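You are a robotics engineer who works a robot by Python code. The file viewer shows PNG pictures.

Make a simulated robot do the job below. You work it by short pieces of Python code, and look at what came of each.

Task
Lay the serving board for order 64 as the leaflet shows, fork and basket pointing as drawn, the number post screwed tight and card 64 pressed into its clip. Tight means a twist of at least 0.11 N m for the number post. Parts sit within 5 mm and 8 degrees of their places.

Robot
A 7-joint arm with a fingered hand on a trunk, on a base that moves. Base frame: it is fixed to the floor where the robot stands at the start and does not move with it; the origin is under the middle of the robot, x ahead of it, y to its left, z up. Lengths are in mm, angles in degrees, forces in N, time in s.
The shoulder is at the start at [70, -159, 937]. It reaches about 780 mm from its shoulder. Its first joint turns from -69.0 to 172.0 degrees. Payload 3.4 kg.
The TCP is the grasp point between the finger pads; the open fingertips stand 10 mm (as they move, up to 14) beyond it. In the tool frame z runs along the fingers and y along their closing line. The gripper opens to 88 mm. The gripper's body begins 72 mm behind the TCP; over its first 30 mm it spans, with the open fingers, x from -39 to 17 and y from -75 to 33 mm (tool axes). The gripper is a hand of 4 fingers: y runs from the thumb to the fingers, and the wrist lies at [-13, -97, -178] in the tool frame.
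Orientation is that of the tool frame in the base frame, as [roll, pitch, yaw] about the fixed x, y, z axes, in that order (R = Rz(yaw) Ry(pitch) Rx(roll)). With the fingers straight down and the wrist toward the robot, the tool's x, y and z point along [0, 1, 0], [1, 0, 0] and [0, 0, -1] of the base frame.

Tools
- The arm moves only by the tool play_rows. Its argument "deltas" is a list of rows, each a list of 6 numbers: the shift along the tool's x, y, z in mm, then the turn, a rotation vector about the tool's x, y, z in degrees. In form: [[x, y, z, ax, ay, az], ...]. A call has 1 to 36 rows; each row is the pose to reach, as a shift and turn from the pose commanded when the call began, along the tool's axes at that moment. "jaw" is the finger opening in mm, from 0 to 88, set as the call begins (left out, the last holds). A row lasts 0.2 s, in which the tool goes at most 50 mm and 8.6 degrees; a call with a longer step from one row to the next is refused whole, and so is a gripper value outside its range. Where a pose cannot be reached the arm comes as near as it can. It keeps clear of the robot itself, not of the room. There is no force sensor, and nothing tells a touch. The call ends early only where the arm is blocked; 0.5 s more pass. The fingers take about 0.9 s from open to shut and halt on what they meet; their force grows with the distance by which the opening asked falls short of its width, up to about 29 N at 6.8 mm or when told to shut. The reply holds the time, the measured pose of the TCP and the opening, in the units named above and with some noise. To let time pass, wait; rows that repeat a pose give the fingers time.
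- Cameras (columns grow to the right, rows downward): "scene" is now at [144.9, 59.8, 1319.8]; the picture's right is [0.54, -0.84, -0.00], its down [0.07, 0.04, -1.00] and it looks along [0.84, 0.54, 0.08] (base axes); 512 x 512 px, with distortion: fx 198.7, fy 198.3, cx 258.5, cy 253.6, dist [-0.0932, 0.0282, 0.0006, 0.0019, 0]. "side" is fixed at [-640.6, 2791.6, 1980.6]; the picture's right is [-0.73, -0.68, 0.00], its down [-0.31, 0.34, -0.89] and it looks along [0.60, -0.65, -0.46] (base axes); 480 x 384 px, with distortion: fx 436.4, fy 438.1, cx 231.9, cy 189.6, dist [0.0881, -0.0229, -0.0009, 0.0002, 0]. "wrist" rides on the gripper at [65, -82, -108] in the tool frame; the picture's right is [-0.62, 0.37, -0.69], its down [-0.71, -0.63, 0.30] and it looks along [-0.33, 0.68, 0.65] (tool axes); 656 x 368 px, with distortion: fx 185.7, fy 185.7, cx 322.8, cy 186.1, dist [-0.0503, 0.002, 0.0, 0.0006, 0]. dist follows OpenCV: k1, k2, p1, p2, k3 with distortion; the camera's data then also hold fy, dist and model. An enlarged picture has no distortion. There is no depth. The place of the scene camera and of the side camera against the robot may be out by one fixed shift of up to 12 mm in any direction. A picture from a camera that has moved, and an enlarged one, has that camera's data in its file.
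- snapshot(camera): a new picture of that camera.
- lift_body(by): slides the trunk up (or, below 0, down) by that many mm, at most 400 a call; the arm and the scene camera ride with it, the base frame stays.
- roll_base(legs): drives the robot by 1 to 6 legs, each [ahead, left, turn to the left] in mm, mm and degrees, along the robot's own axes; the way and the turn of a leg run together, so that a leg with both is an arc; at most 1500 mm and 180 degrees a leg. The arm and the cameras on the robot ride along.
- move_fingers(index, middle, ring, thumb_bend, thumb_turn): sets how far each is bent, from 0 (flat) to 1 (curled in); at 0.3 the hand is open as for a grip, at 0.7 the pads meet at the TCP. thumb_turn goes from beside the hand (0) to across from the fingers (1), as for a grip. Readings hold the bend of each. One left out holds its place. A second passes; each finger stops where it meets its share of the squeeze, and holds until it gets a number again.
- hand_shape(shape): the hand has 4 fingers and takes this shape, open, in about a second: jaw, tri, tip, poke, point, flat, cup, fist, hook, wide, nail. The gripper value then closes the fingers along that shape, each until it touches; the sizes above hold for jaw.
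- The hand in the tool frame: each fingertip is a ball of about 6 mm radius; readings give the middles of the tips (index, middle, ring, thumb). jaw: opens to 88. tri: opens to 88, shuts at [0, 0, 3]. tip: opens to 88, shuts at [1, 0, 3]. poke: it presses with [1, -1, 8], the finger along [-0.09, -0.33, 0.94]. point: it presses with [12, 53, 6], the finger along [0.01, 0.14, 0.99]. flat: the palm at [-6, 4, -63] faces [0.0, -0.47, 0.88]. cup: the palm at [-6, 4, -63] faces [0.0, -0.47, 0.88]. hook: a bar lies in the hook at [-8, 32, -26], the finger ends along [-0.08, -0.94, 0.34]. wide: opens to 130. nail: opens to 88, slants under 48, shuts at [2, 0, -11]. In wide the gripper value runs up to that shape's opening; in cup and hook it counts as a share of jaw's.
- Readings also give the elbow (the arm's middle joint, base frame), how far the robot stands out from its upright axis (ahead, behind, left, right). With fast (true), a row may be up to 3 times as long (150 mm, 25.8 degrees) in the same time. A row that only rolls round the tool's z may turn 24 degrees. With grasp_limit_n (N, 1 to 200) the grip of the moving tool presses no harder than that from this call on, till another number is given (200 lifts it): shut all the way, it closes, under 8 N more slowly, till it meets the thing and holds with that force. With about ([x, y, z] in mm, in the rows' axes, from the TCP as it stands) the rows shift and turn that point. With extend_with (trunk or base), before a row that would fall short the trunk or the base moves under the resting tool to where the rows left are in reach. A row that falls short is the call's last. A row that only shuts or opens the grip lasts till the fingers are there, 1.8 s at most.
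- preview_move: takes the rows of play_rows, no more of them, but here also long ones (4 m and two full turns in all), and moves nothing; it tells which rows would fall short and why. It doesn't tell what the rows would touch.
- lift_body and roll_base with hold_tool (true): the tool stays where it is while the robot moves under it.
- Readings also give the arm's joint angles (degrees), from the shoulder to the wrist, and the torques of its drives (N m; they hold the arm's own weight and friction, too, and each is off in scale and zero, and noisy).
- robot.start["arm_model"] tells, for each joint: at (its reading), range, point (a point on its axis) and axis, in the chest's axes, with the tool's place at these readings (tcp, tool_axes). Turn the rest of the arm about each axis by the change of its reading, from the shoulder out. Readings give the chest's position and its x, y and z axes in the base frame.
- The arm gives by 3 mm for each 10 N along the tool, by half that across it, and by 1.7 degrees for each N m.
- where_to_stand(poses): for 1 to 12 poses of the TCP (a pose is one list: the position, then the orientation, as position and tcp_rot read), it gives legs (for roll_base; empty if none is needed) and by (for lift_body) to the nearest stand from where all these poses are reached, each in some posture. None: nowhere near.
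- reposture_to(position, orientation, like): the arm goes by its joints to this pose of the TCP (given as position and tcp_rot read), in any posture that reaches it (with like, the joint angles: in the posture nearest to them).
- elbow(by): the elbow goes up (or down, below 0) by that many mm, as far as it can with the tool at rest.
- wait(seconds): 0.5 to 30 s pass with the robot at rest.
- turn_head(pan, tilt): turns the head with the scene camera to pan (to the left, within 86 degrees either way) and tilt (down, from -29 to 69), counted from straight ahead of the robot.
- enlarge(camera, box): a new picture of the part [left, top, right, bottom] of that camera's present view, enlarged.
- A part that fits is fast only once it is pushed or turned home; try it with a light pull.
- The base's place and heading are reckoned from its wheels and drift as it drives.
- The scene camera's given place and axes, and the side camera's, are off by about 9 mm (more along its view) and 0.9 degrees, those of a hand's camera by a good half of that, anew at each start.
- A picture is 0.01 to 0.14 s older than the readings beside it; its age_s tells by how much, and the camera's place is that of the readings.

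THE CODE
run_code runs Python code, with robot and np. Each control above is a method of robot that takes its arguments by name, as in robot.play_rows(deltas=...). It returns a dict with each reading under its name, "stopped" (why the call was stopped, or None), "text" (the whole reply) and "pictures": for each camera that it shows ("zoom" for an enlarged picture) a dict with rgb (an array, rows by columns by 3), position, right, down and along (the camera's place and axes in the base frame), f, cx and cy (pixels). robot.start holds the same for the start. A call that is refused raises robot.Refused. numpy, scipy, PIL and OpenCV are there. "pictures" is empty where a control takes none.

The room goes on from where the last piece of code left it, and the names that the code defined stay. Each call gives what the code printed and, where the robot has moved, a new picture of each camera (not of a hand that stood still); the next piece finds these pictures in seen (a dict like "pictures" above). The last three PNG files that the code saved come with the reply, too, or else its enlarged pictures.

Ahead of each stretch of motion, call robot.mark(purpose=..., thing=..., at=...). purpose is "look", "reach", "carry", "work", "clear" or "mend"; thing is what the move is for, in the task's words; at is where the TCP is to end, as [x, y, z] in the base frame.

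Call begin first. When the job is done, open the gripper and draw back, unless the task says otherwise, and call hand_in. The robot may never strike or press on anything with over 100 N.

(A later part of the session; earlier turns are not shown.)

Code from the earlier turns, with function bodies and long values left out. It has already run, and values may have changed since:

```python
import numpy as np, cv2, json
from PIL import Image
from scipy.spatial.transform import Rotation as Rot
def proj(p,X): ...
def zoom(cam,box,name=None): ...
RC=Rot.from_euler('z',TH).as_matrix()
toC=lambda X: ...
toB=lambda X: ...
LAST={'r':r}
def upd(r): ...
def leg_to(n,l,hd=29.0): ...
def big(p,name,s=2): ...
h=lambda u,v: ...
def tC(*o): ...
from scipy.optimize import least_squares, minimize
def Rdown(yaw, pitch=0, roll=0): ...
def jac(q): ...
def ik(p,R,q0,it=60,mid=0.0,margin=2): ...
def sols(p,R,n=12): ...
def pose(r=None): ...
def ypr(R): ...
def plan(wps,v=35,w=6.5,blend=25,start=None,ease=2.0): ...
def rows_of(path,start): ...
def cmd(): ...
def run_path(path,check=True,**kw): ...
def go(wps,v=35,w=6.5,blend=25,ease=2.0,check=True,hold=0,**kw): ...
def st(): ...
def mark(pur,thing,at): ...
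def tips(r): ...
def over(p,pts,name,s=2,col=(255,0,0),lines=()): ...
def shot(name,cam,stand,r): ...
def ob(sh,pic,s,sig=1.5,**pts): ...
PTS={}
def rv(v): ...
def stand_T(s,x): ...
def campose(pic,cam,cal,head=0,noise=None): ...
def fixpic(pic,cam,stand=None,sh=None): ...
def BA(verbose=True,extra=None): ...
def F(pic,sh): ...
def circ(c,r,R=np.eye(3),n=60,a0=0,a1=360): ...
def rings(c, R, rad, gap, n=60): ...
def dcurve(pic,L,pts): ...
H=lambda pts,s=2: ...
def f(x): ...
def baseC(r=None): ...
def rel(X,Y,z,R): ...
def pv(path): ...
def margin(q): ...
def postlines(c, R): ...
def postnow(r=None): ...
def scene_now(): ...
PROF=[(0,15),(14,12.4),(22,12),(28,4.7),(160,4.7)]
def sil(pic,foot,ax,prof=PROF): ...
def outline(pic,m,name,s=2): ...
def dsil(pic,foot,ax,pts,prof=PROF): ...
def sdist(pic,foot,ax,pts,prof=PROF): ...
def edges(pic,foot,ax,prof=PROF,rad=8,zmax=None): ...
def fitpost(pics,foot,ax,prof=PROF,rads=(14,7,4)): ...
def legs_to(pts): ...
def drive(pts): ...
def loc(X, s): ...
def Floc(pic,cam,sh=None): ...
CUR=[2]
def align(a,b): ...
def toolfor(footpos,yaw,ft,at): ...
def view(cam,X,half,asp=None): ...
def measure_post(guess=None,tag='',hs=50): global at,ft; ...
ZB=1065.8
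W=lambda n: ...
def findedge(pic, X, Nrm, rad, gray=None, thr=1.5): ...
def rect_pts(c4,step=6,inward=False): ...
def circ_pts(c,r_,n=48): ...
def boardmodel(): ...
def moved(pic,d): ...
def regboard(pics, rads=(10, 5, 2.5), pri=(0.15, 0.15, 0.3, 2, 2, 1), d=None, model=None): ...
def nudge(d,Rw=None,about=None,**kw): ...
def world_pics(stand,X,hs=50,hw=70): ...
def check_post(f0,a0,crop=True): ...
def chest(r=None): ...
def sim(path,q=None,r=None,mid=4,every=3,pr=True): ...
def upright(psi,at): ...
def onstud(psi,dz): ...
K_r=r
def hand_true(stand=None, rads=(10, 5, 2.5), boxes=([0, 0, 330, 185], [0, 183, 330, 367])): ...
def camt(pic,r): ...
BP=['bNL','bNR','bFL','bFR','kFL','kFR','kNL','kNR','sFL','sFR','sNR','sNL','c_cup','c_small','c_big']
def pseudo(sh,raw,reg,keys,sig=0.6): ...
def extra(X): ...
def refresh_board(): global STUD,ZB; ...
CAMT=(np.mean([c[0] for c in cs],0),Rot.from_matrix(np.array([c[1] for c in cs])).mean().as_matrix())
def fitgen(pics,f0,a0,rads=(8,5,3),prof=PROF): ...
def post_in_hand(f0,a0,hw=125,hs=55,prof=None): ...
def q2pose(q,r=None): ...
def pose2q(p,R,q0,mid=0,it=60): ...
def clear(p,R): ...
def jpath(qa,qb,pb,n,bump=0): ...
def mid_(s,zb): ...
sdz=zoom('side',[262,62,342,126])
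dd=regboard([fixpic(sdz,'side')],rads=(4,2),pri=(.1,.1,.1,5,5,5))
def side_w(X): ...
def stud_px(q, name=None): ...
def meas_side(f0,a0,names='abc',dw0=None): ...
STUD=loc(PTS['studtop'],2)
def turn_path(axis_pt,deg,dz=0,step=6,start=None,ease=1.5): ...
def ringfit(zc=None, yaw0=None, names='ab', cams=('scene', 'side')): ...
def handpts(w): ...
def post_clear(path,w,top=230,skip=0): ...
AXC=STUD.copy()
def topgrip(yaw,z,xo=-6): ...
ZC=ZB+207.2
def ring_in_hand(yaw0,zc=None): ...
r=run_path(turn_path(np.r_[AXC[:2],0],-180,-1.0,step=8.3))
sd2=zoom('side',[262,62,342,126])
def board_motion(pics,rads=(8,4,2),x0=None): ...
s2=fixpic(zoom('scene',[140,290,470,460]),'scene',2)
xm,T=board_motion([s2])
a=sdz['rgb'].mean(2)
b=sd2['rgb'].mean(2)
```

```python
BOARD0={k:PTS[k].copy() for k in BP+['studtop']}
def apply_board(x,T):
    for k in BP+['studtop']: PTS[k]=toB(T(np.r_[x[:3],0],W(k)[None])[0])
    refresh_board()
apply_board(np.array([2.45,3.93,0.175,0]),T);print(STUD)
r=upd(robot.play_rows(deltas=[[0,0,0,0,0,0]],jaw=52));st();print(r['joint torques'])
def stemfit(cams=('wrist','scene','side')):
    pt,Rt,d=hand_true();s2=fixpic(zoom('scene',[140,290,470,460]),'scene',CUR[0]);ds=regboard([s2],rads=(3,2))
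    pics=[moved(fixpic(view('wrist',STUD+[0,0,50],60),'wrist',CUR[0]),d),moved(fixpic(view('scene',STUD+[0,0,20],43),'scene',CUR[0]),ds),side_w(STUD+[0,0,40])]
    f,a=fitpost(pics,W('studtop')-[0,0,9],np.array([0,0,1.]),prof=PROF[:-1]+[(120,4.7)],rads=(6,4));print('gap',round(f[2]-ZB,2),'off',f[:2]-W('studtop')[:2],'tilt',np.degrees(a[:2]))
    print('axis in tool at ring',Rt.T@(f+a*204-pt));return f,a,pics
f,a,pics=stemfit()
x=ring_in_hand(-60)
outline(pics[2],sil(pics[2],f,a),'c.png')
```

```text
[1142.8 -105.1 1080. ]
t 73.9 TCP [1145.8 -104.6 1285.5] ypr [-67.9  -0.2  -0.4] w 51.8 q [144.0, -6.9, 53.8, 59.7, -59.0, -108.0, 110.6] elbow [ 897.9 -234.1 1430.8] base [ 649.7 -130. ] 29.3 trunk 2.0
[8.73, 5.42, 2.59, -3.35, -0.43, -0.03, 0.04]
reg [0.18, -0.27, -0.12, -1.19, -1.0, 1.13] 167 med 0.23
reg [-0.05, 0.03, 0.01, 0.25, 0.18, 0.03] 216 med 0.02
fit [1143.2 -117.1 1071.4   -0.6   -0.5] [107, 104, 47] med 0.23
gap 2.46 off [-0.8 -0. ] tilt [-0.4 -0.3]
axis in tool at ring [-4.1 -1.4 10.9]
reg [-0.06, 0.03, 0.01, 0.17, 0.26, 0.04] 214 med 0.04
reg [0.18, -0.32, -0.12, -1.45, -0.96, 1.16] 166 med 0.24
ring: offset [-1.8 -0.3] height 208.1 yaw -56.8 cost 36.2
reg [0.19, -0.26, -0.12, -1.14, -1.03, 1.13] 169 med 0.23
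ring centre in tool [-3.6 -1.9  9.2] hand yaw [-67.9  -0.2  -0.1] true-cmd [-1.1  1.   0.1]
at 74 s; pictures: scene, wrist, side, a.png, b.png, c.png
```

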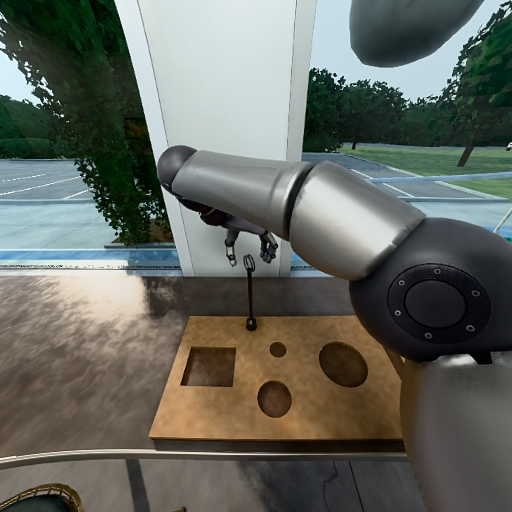

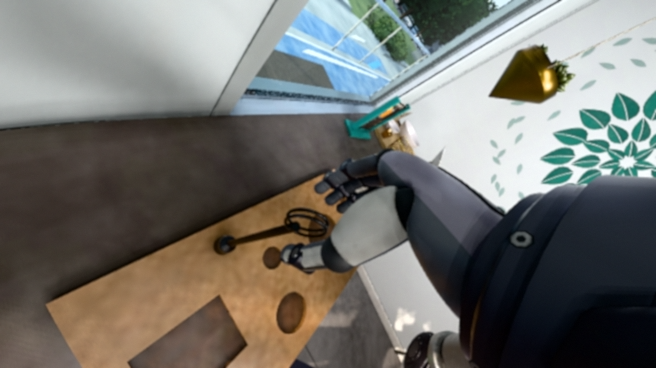

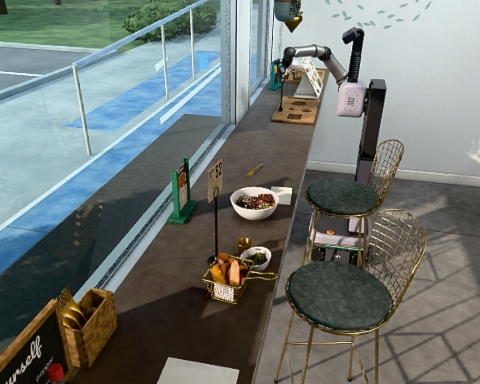

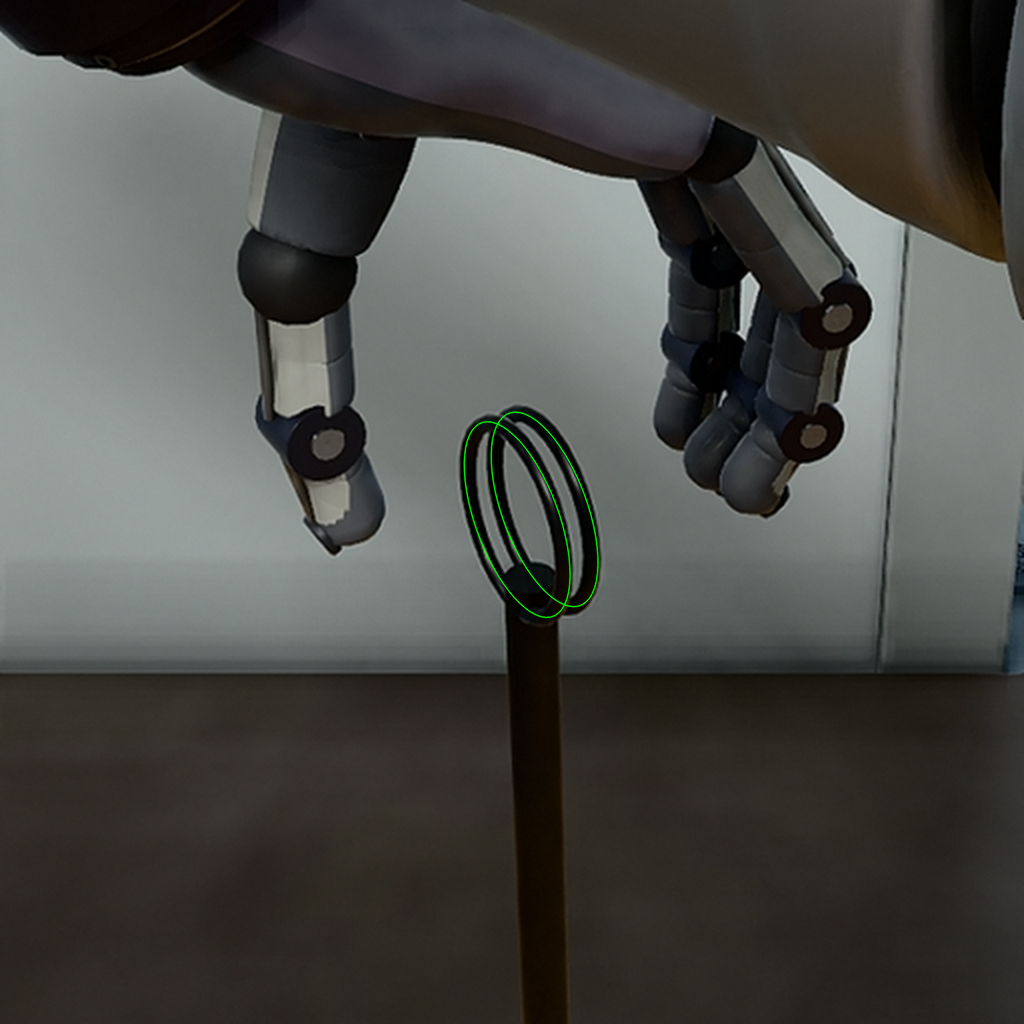

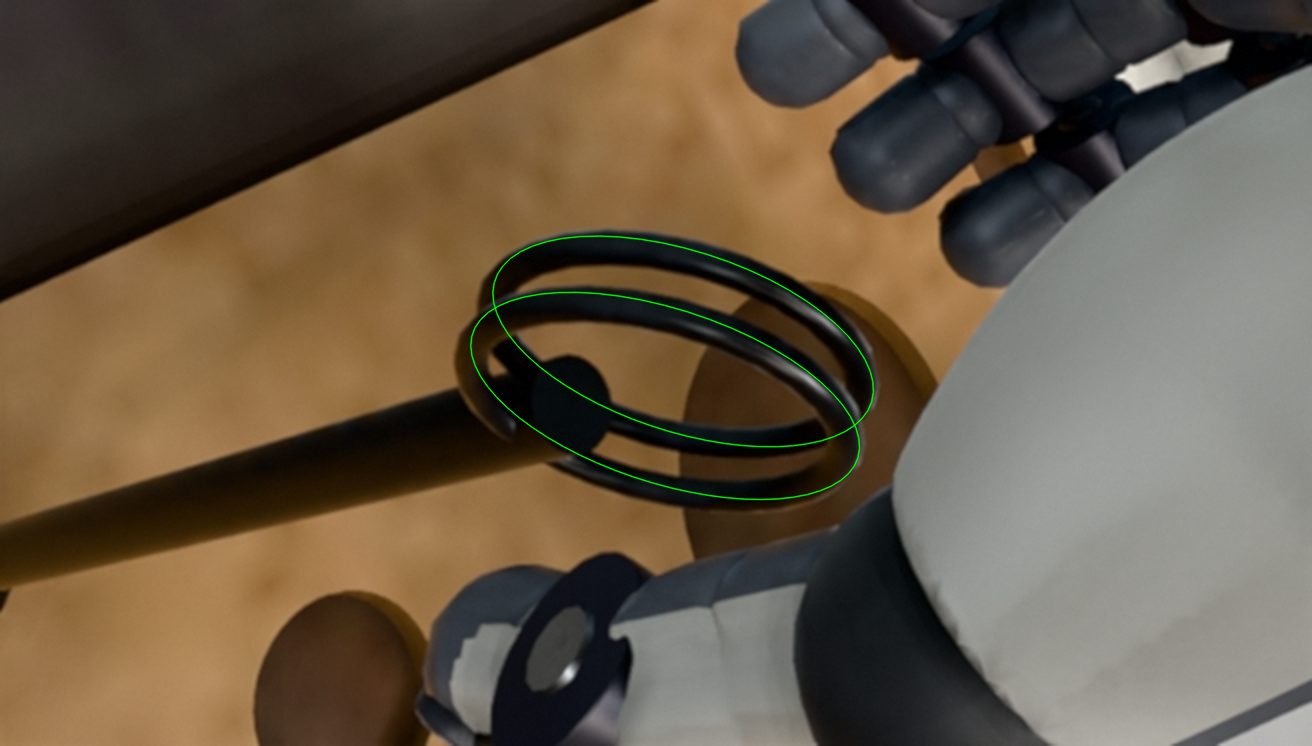

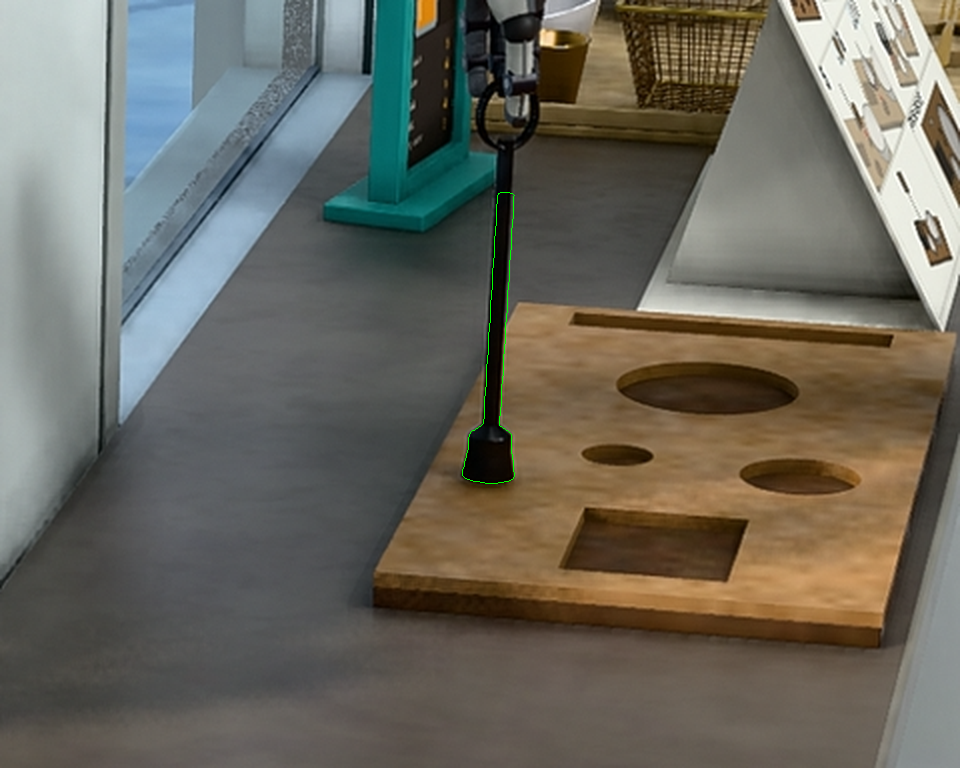

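```python
AXC=STUD+[-0.8,-1.6,0]
def topgrip(yaw,z,xo=-10,yo=0):
    R=Rdown(yaw);return np.r_[AXC[:2],z]-R@np.array([xo,yo,0]),R
def sweep(y0,y1,z1,step=8.3,ease=1.5):
    p0,R0c=cmd();z0=p0[2];d0=p0-topgrip(y0,z0)[0]
    n=int(np.ceil(abs(y1-y0)/step+ease));t=np.linspace(0,n,600);ta=min(ease,n/2)
    c=np.cumsum(np.minimum(1,np.minimum(t/ta,(n-t)/ta)));c=(c-c[0])/(c[-1]-c[0]);out=[]
    for s in np.interp(np.arange(1,n+1),t,c):
        p,R=topgrip(y0+(y1-y0)*s,z0+(z1-z0)*s);out.append((p+d0*(1-s),R))
    return out
YAW=[-68]
def to_yaw(y,z,**kw):
    stp=kw.pop('step',8.3);path=sweep(YAW[0],y,z,stp);r=run_path(path,**kw);YAW[0]=y;st();return r
mark('reach','number post',topgrip(120,1291)[0])
r=to_yaw(120,1291.0,jaw=52);print(r['joint torques'])
x=ring_in_hand(123)
```

```text
PREVIEW: would fall short: row 24, 25 (row 24: the arm would meet the robot's body; short by 1.0 mm and 155.0 degrees; another posture of the arm reaches the last pose; with extend_with the robot looks for a place from which the rows are in reach)
fingertips at the last pose, as now bent (base frame): [[1015.0, 465.0, 1286.0], [1023.0, 478.0, 1287.0], [1030.0, 490.0, 1290.0], [1074.0, 437.0, 1288.0]]
Traceback (most recent call last):
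  File "code60", line 15, in <module>
    r=to_yaw(120,1291.0,jaw=52);print(r['joint torques'])
  File "code60", line 13, in to_yaw
    stp=kw.pop('step',8.3);path=sweep(YAW[0],y,z,stp);r=run_path(path,**kw);YAW[0]=y;st();return r
                                                        ~~~~~~~~^^^^^^^^^^^
  File "code12", line 45, in run_path
    print('PREVIEW:',t);raise RuntimeError('not in reach')
                        ^^^^^^^^^^^^^^^^^^^^^^^^^^^^^^^^^^
RuntimeError: not in reach
at 74 s; pictures: scene, wrist, side
```

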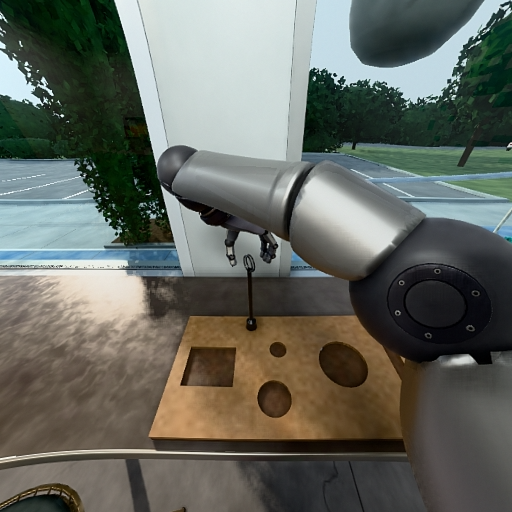

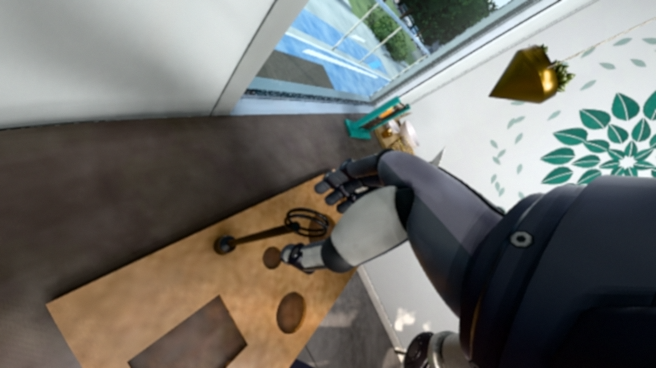

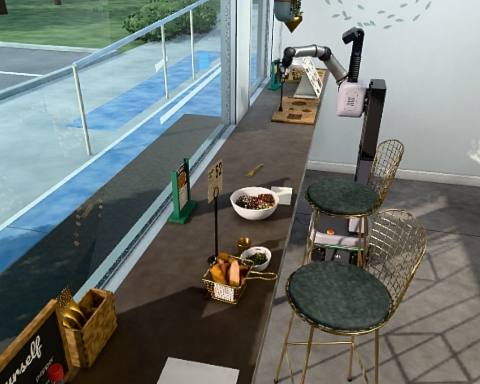

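```python
def rows_of(path,start):
    p0,R=start;out=[];prev=np.zeros(3)
    for p,Q in path:
        v=np.degrees(Rot.from_matrix(R.T@Q).as_rotvec());n=np.linalg.norm(v)
        if n>1e-6:
            alt=v*(1-360/n)
            if np.linalg.norm(alt-prev)<np.linalg.norm(v-prev): v=alt
        prev=v;out.append([float(x) for x in np.r_[R.T@(p-p0),v]])
    return out
r=to_yaw(120,1291.0,jaw=52);print(r['joint torques'])
x=ring_in_hand(123)
```

```text
t 80.1 TCP [1133.8 -109.7 1292.4] ypr [120.   -0.2   0.1] w 51.9 q [115.2, 14.6, 97.1, 49.6, -40.9, -105.0, -67.0] elbow [ 973.2 -331.7 1340.5] base [ 649.7 -130. ] 29.3 trunk 2.0
[12.31, 0.82, 6.51, -0.76, 0.42, 0.27, 0.1]
reg [-0.02, 0.01, 0.01, 0.14, -0.04, -0.0] 248 med 0.01
reg [0.78, -0.91, 0.03, -6.1, -3.96, -0.25] 204 med 0.27
ring: offset [-2.4  0.1] height 207.8 yaw 121.0 cost 36.6
reg [0.79, -0.95, 0.03, -6.31, -4.05, -0.18] 204 med 0.3
ring centre in tool [-11.6  -0.6  14.4] hand yaw [119.9   0.3  -1.1] true-cmd [-3.5  1.3 -0.1]
at 80 s; pictures: scene, wrist, side, a.png, b.png
```

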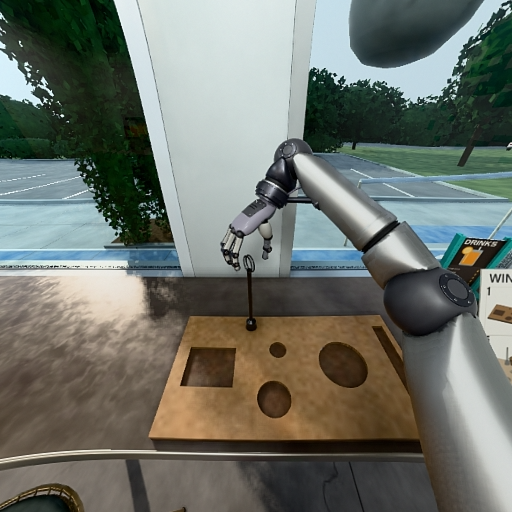

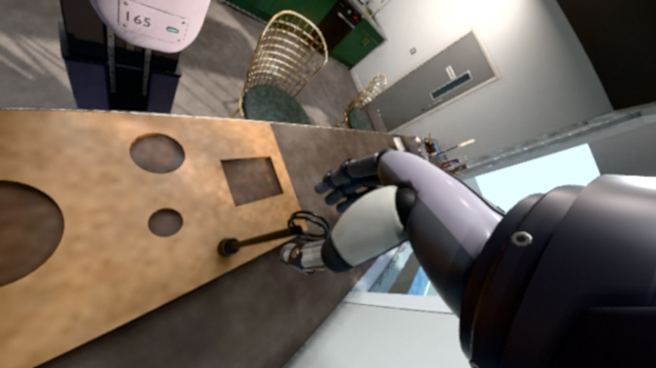

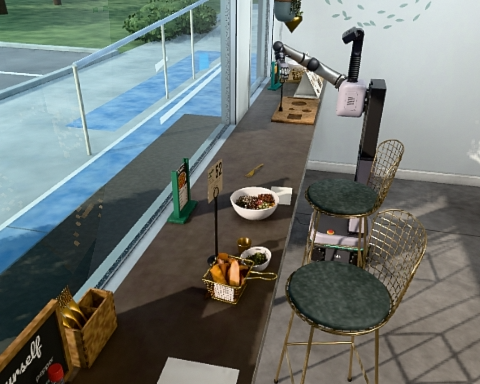

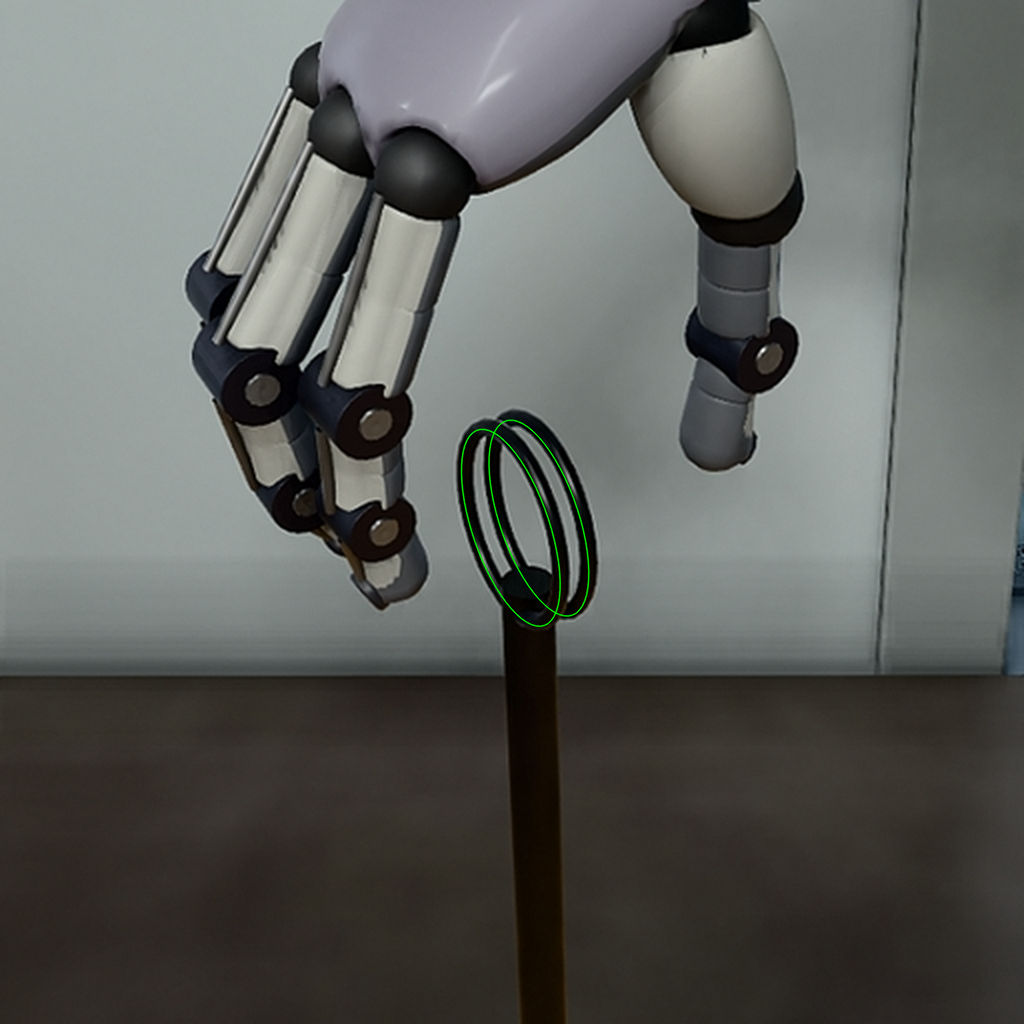

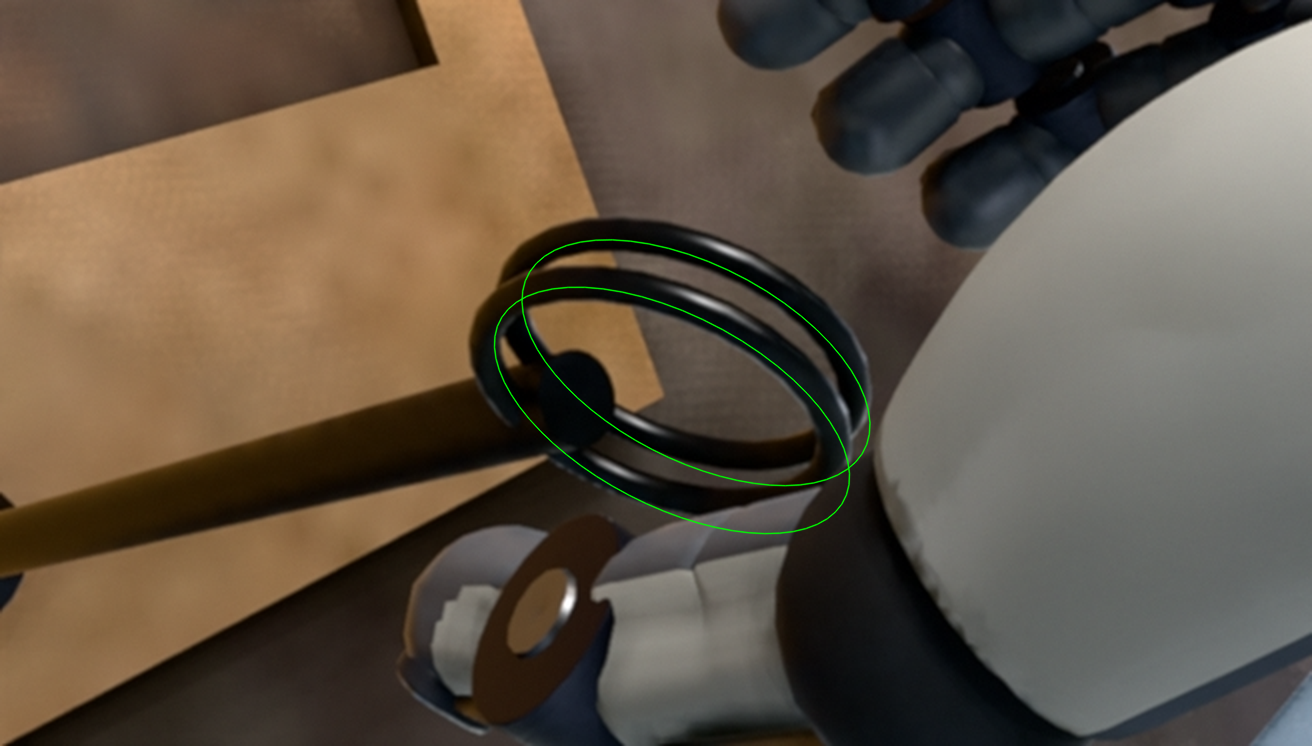

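```python
def hand_true(stand=None,rads=(8,4,2.5),boxes=([0,0,330,185],[0,183,330,367])):
    stand=stand or CUR[0]
    ws=[fixpic(zoom('wrist',b),'wrist',stand) for b in boxes]
    d=regboard(ws,rads=rads,pri=(.04,.04,.1,1.2,1.2,1.2));q=moved(ws[0],d)
    Rc=np.stack([q['right'],q['down'],q['along']],1)
    Rt=Rc@CAMT[1].T;pt=q['position']-Rt@CAMT[0]
    return toC(pt),RC.T@Rt,d
mark('work','number post',topgrip(-70,1290.4)[0])
r=upd(robot.play_rows(deltas=[[0,0,0,0,0,0]],jaw=7,grasp_limit_n=20));st();print(r['fingertips'],r['joint torques'])
big(view('wrist',pose()[0],60),'c.png')
r=to_yaw(-70,1290.4,step=7.5);print(r['fingertips'],r['joint torques'])
s2=fixpic(zoom('scene',[140,290,470,460]),'scene',2);xm,T=board_motion([s2])
x=ringfit(ZC,-58,cams=('scene','side'))
big(view('wrist',pose()[0],60),'b.png')
```

```text
t 81.7 TCP [1133.5 -109.5 1292.4] ypr [120.1  -0.3  -0. ] w 7.0 q [115.2, 14.7, 97.1, 49.7, -40.9, -104.9, -67.0] elbow [ 973.2 -331.7 1340.5] base [ 649.7 -130. ] 29.3 trunk 2.0
[[4.5, 8.4, 3.4], [-10.4, 7.0, 1.8], [-24.2, 6.5, 1.4], [1.0, -7.2, 2.0]] [11.66, 0.64, 6.5, -0.92, 0.3, 0.26, 0.07]
t 87.7 TCP [1149.5 -101.2 1291.3] ypr [-69.8   0.2  -0.1] w 5.5 q [143.9, -10.6, 49.5, 53.9, -55.3, -108.4, 108.7] elbow [ 900.  -215.4 1424.8] base [ 649.7 -130. ] 29.3 trunk 2.0
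[[4.9, 9.3, 3.2], [-8.9, 7.7, 3.3], [-22.5, 9.8, 0.8], [0.0, -11.2, 3.3]] [8.86, 4.78, 2.54, -3.34, -0.45, 0.37, 0.11]
board moved [0.03, -0.02, -0.05, 0.04] med 0.21 199
reg [0.05, 0.1, 0.08, 1.05, -0.56, -0.34] 200 med 0.01
ring: offset [ 0.5 -0.6] height 206.4 yaw -63.5 cost 36.2
at 88 s; pictures: scene, wrist, side, c.png, a.png, b.png
```

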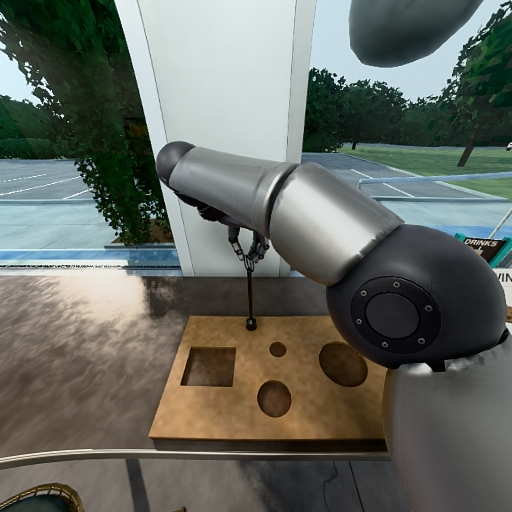

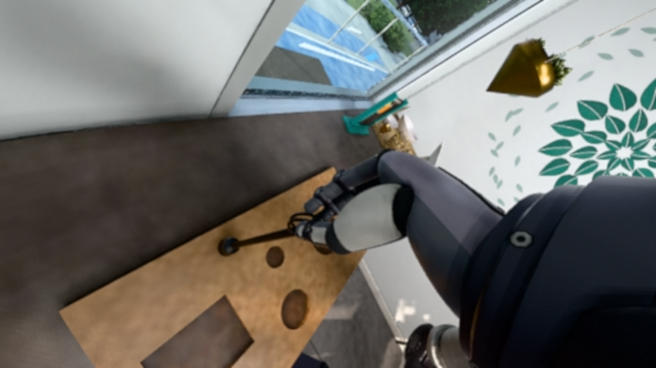

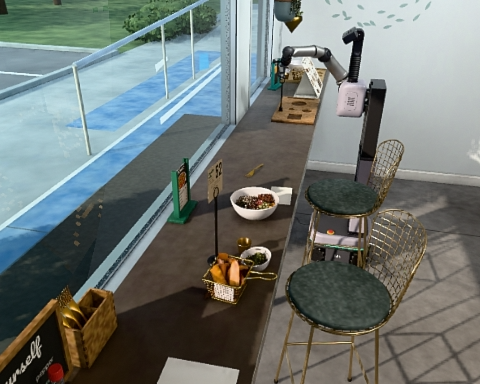

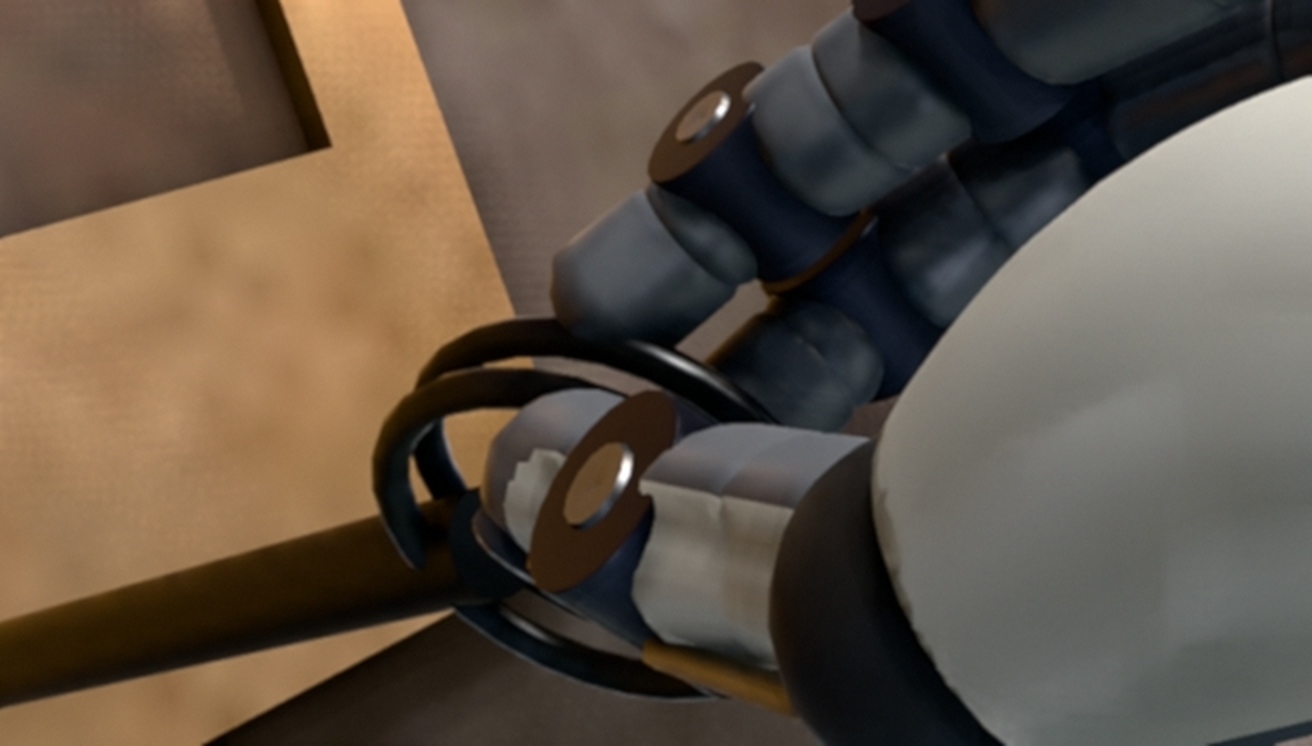

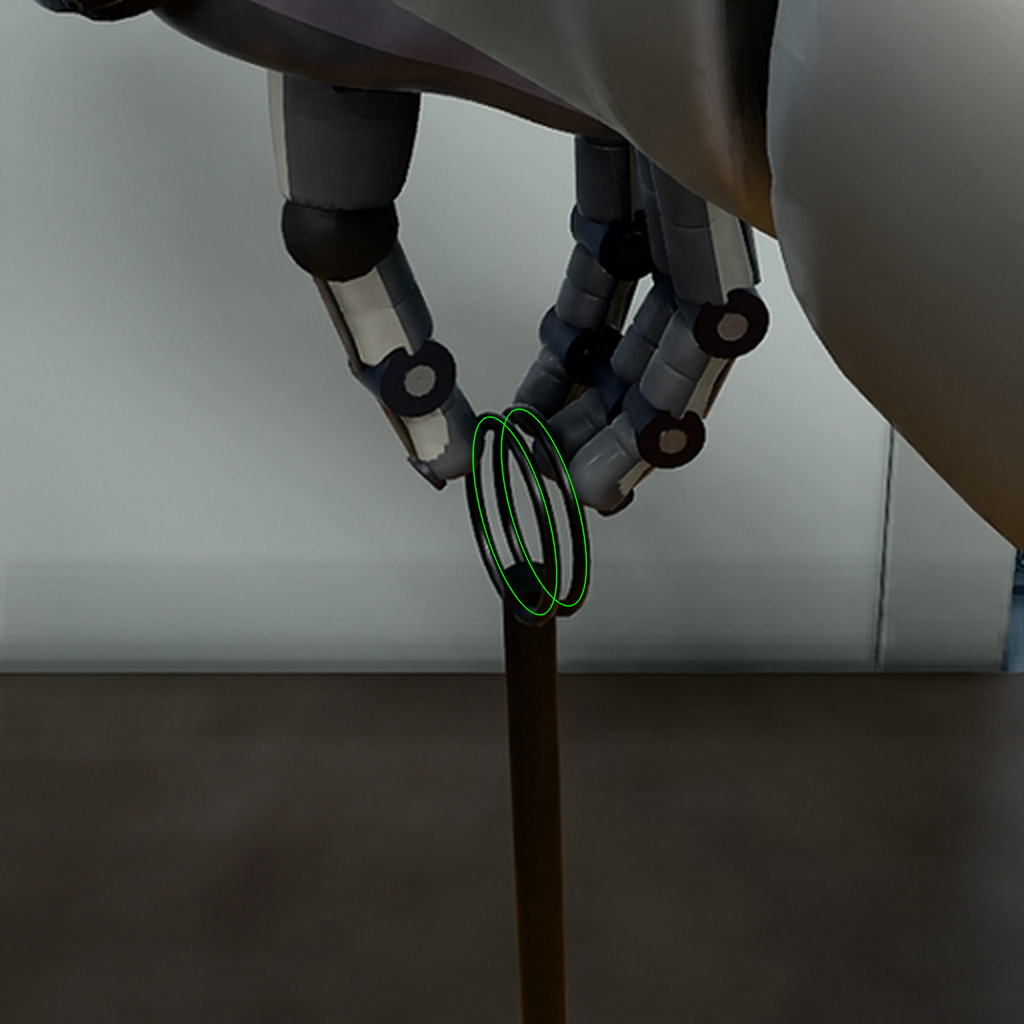

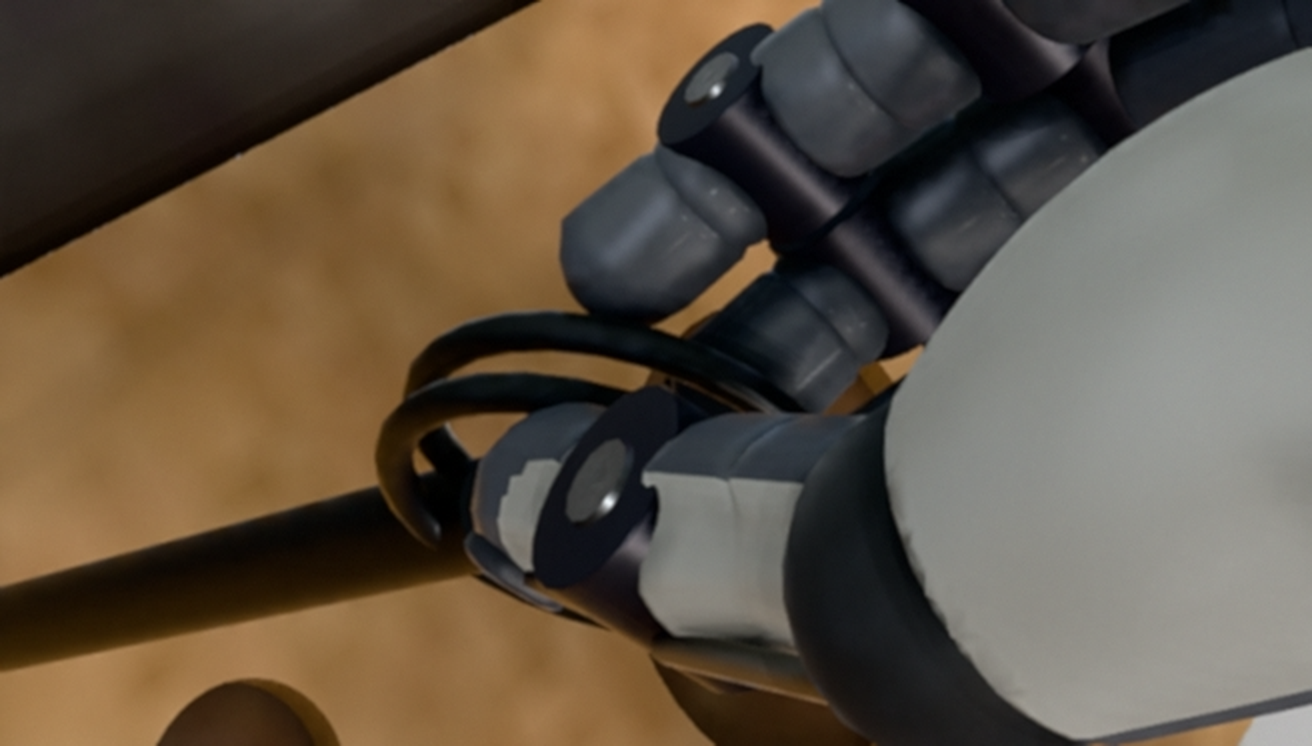

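```python
def gap():
    s2=fixpic(zoom('scene',[140,290,470,460]),'scene',CUR[0]);ds=regboard([s2],rads=(3,2))
    pics=[moved(fixpic(view('scene',STUD+[0,0,20],43),'scene',CUR[0]),ds),side_w(STUD+[0,0,40])]
    pr=PROF[:-1]+[(70,4.7)];f=W('studtop').copy();f[2]=ZB+1.2;up=np.array([0,0,1.])
    for rad in (5,3):
        E=[edges(p,f,up,pr,rad) for p in pics]
        res=least_squares(lambda y:np.concatenate([sdist(p,f+y-1,up,e,pr)*np.linalg.norm(toC(p['position'])-f)/p['f'] for p,e in zip(pics,E)]+[(y[:2]-1+f[:2]-W('studtop')[:2])*8]),np.ones(3),loss='cauchy',f_scale=.4,diff_step=.05);f=f+res.x-1
    print('gap',round(f[2]-ZB,2));return f[2]-ZB
gap()
def back_and_close(y0,z,jaw=7):
    mark('reach','number post',topgrip(y0,z)[0])
    path=[cmd()]*2+sweep(YAW[0],y0,z,8.4);run_path(path,jaw=52);YAW[0]=y0
    return upd(robot.play_rows(deltas=[[0,0,0,0,0,0]],jaw=jaw))
r=back_and_close(116,1289.0)
mark('work','number post',topgrip(-72,1288.4)[0])
r=to_yaw(-72,1288.4,step=7.5);print(r['fingertips'],r['joint torques'])
s2=fixpic(zoom('scene',[140,290,470,460]),'scene',2);xm,T=board_motion([s2]);gap()
x=ringfit(ZC-1,-63,cams=('scene','side'))
big(view('wrist',pose()[0],60),'b.png')
```

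```text
reg [0.11, 0.1, 0.1, 1.19, -1.02, -0.71] 201 med 0.03
gap 1.33
t 102.4 TCP [1150.8 -102.6 1287.9] ypr [-71.9   0.   -0.2] w 5.5 q [143.4, -11.5, 48.3, 53.1, -54.3, -108.9, 110.1] elbow [ 898.1 -213.5 1421.9] base [ 649.7 -130. ] 29.3 trunk 2.0
[[5.5, 7.9, 3.5], [-8.8, 8.5, 3.1], [-22.4, 11.2, 0.8], [0.3, -11.5, 2.8]] [9.53, 6.05, 1.91, -3.16, -0.39, 0.22, 0.13]
board moved [-0.05, 0.16, -0.06, 0.01] med 0.03 185
reg [0.04, -0.01, 0.05, 0.13, -0.57, -0.38] 191 med 0.03
gap 0.99
reg [0.02, -0.02, 0.05, 0.04, -0.45, -0.28] 191 med 0.02
ring: offset [ 0.6 -0.5] height 205.9 yaw -65.5 cost 33.1
at 102 s; pictures: scene, wrist, side, a.png, b.png
```

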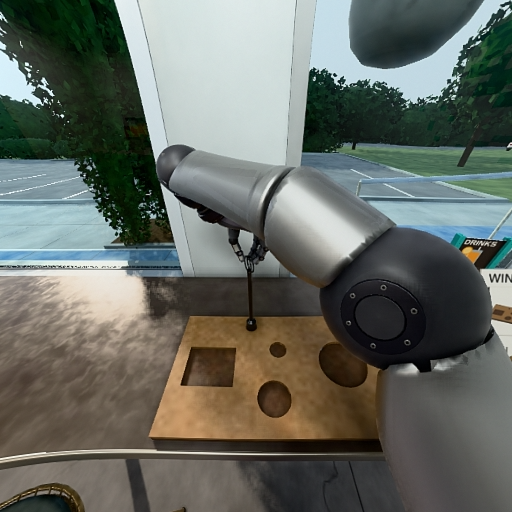

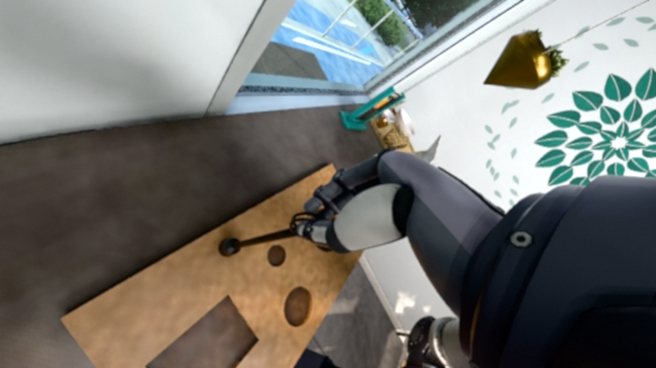

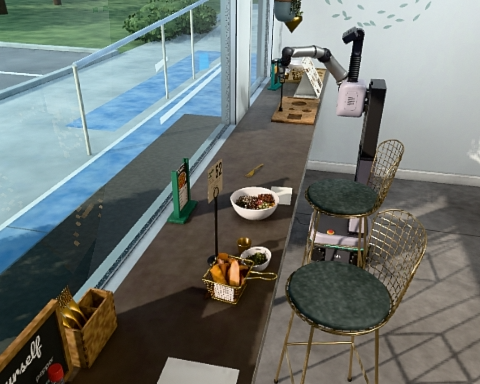

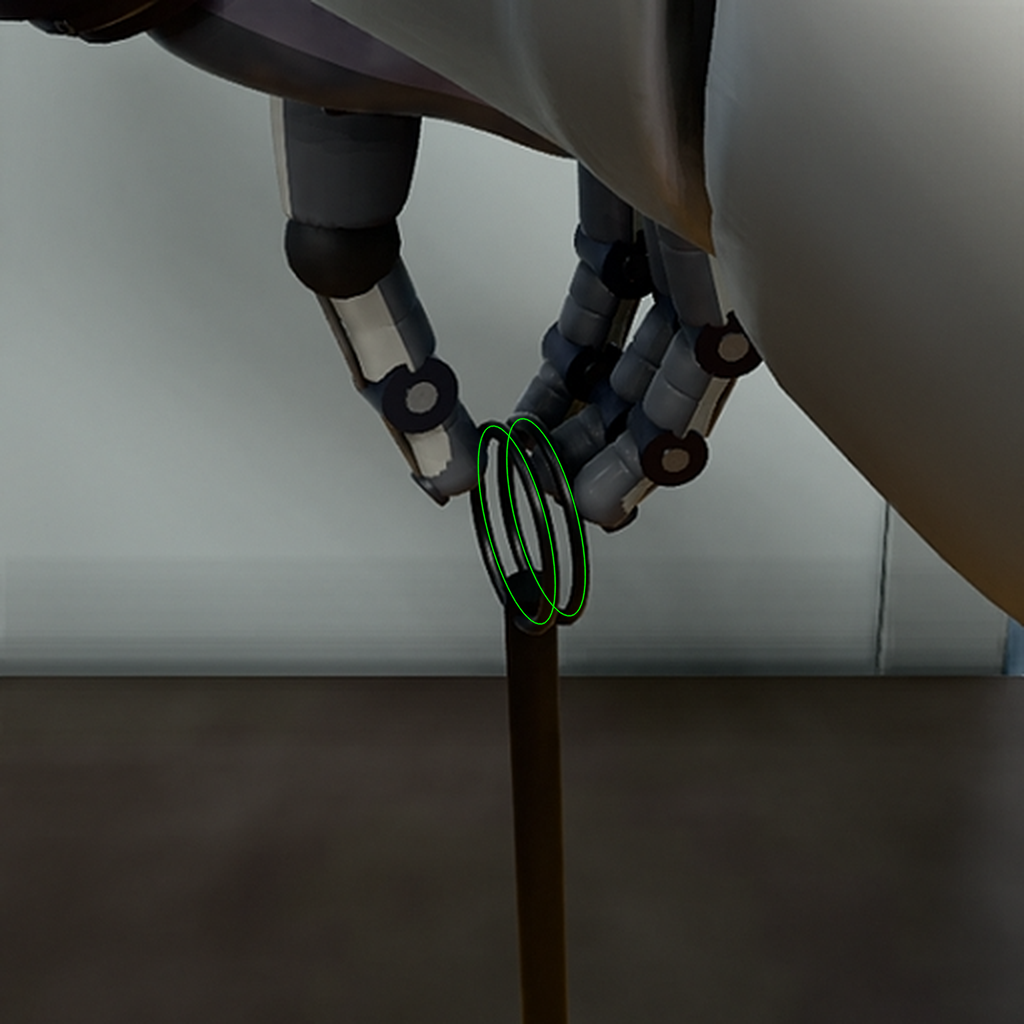

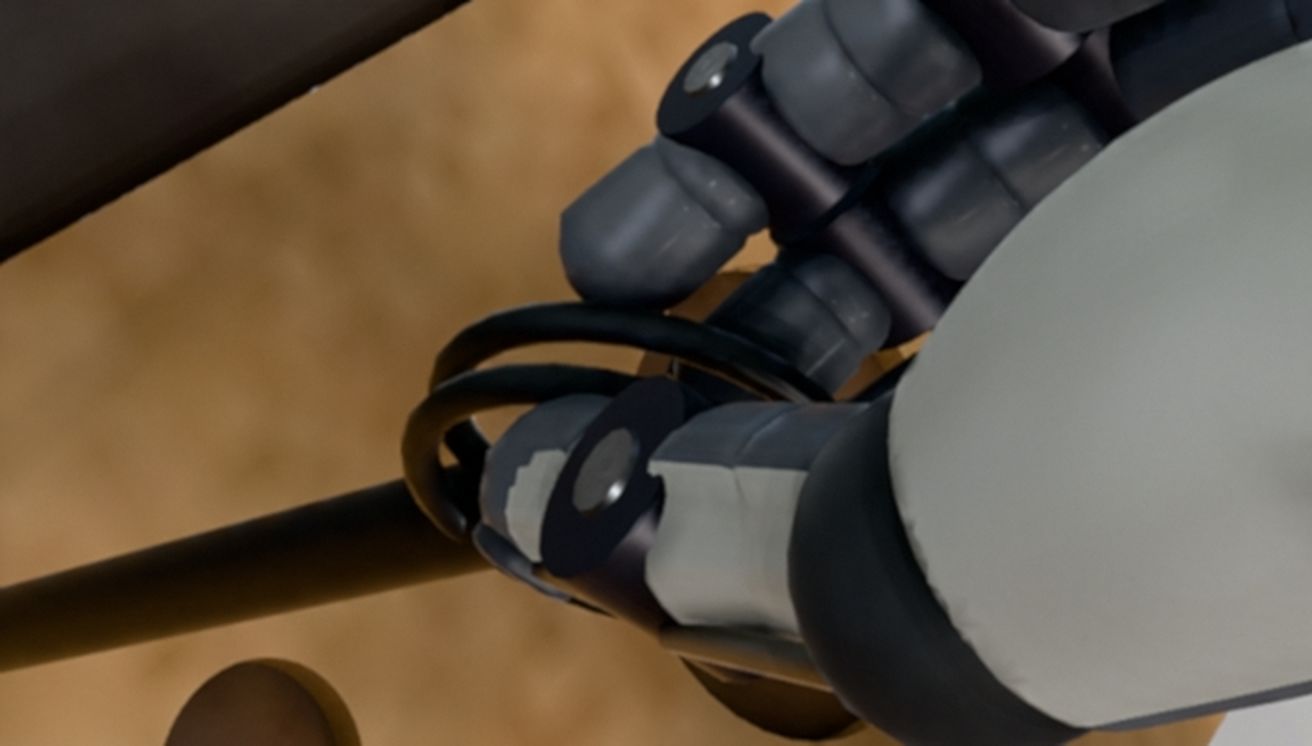

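```python
def status(expect,zc):
    r=LAST['r'];print(r['fingertips'],r['joint torques']);gap()
    x=ringfit(zc,expect,cams=('scene','side'));print('lag',round((x[3]-YAW[0]+90)%180-90,1));big(view('wrist',pose()[0],60),'c.png');return x
r=back_and_close(114,1288.0)
mark('work','number post',topgrip(-72,1287.5)[0])
r=to_yaw(-20,1287.7,step=7.5)
x=status(-12,ZB+205.5)
```

```text
t 115.7 TCP [1145.7  -97.2 1287.1] ypr [-19.9  -0.1   0.1] w 6.6 q [149.6, 9.7, 60.3, 83.6, -67.2, -80.6, 80.3] elbow [ 873.7 -311.3 1449.6] base [ 649.7 -130. ] 29.3 trunk 2.0
[[4.8, 7.3, 2.8], [-8.3, 10.4, 4.3], [-22.8, 10.1, 1.1], [-0.3, -11.1, 2.9]] [8.8, 2.3, 5.13, -3.29, -0.39, 0.47, 0.09]
reg [-0.02, 0.05, 0.02, 0.59, 0.07, -0.25] 253 med 0.02
gap 0.57
reg [-0.02, 0.05, 0.02, 0.6, 0.06, -0.26] 253 med 0.03
ring: offset [2.  0.5] height 205.5 yaw -2.0 cost 42.8
lag 18.0
at 116 s; pictures: scene, wrist, side, a.png, b.png, c.png
```

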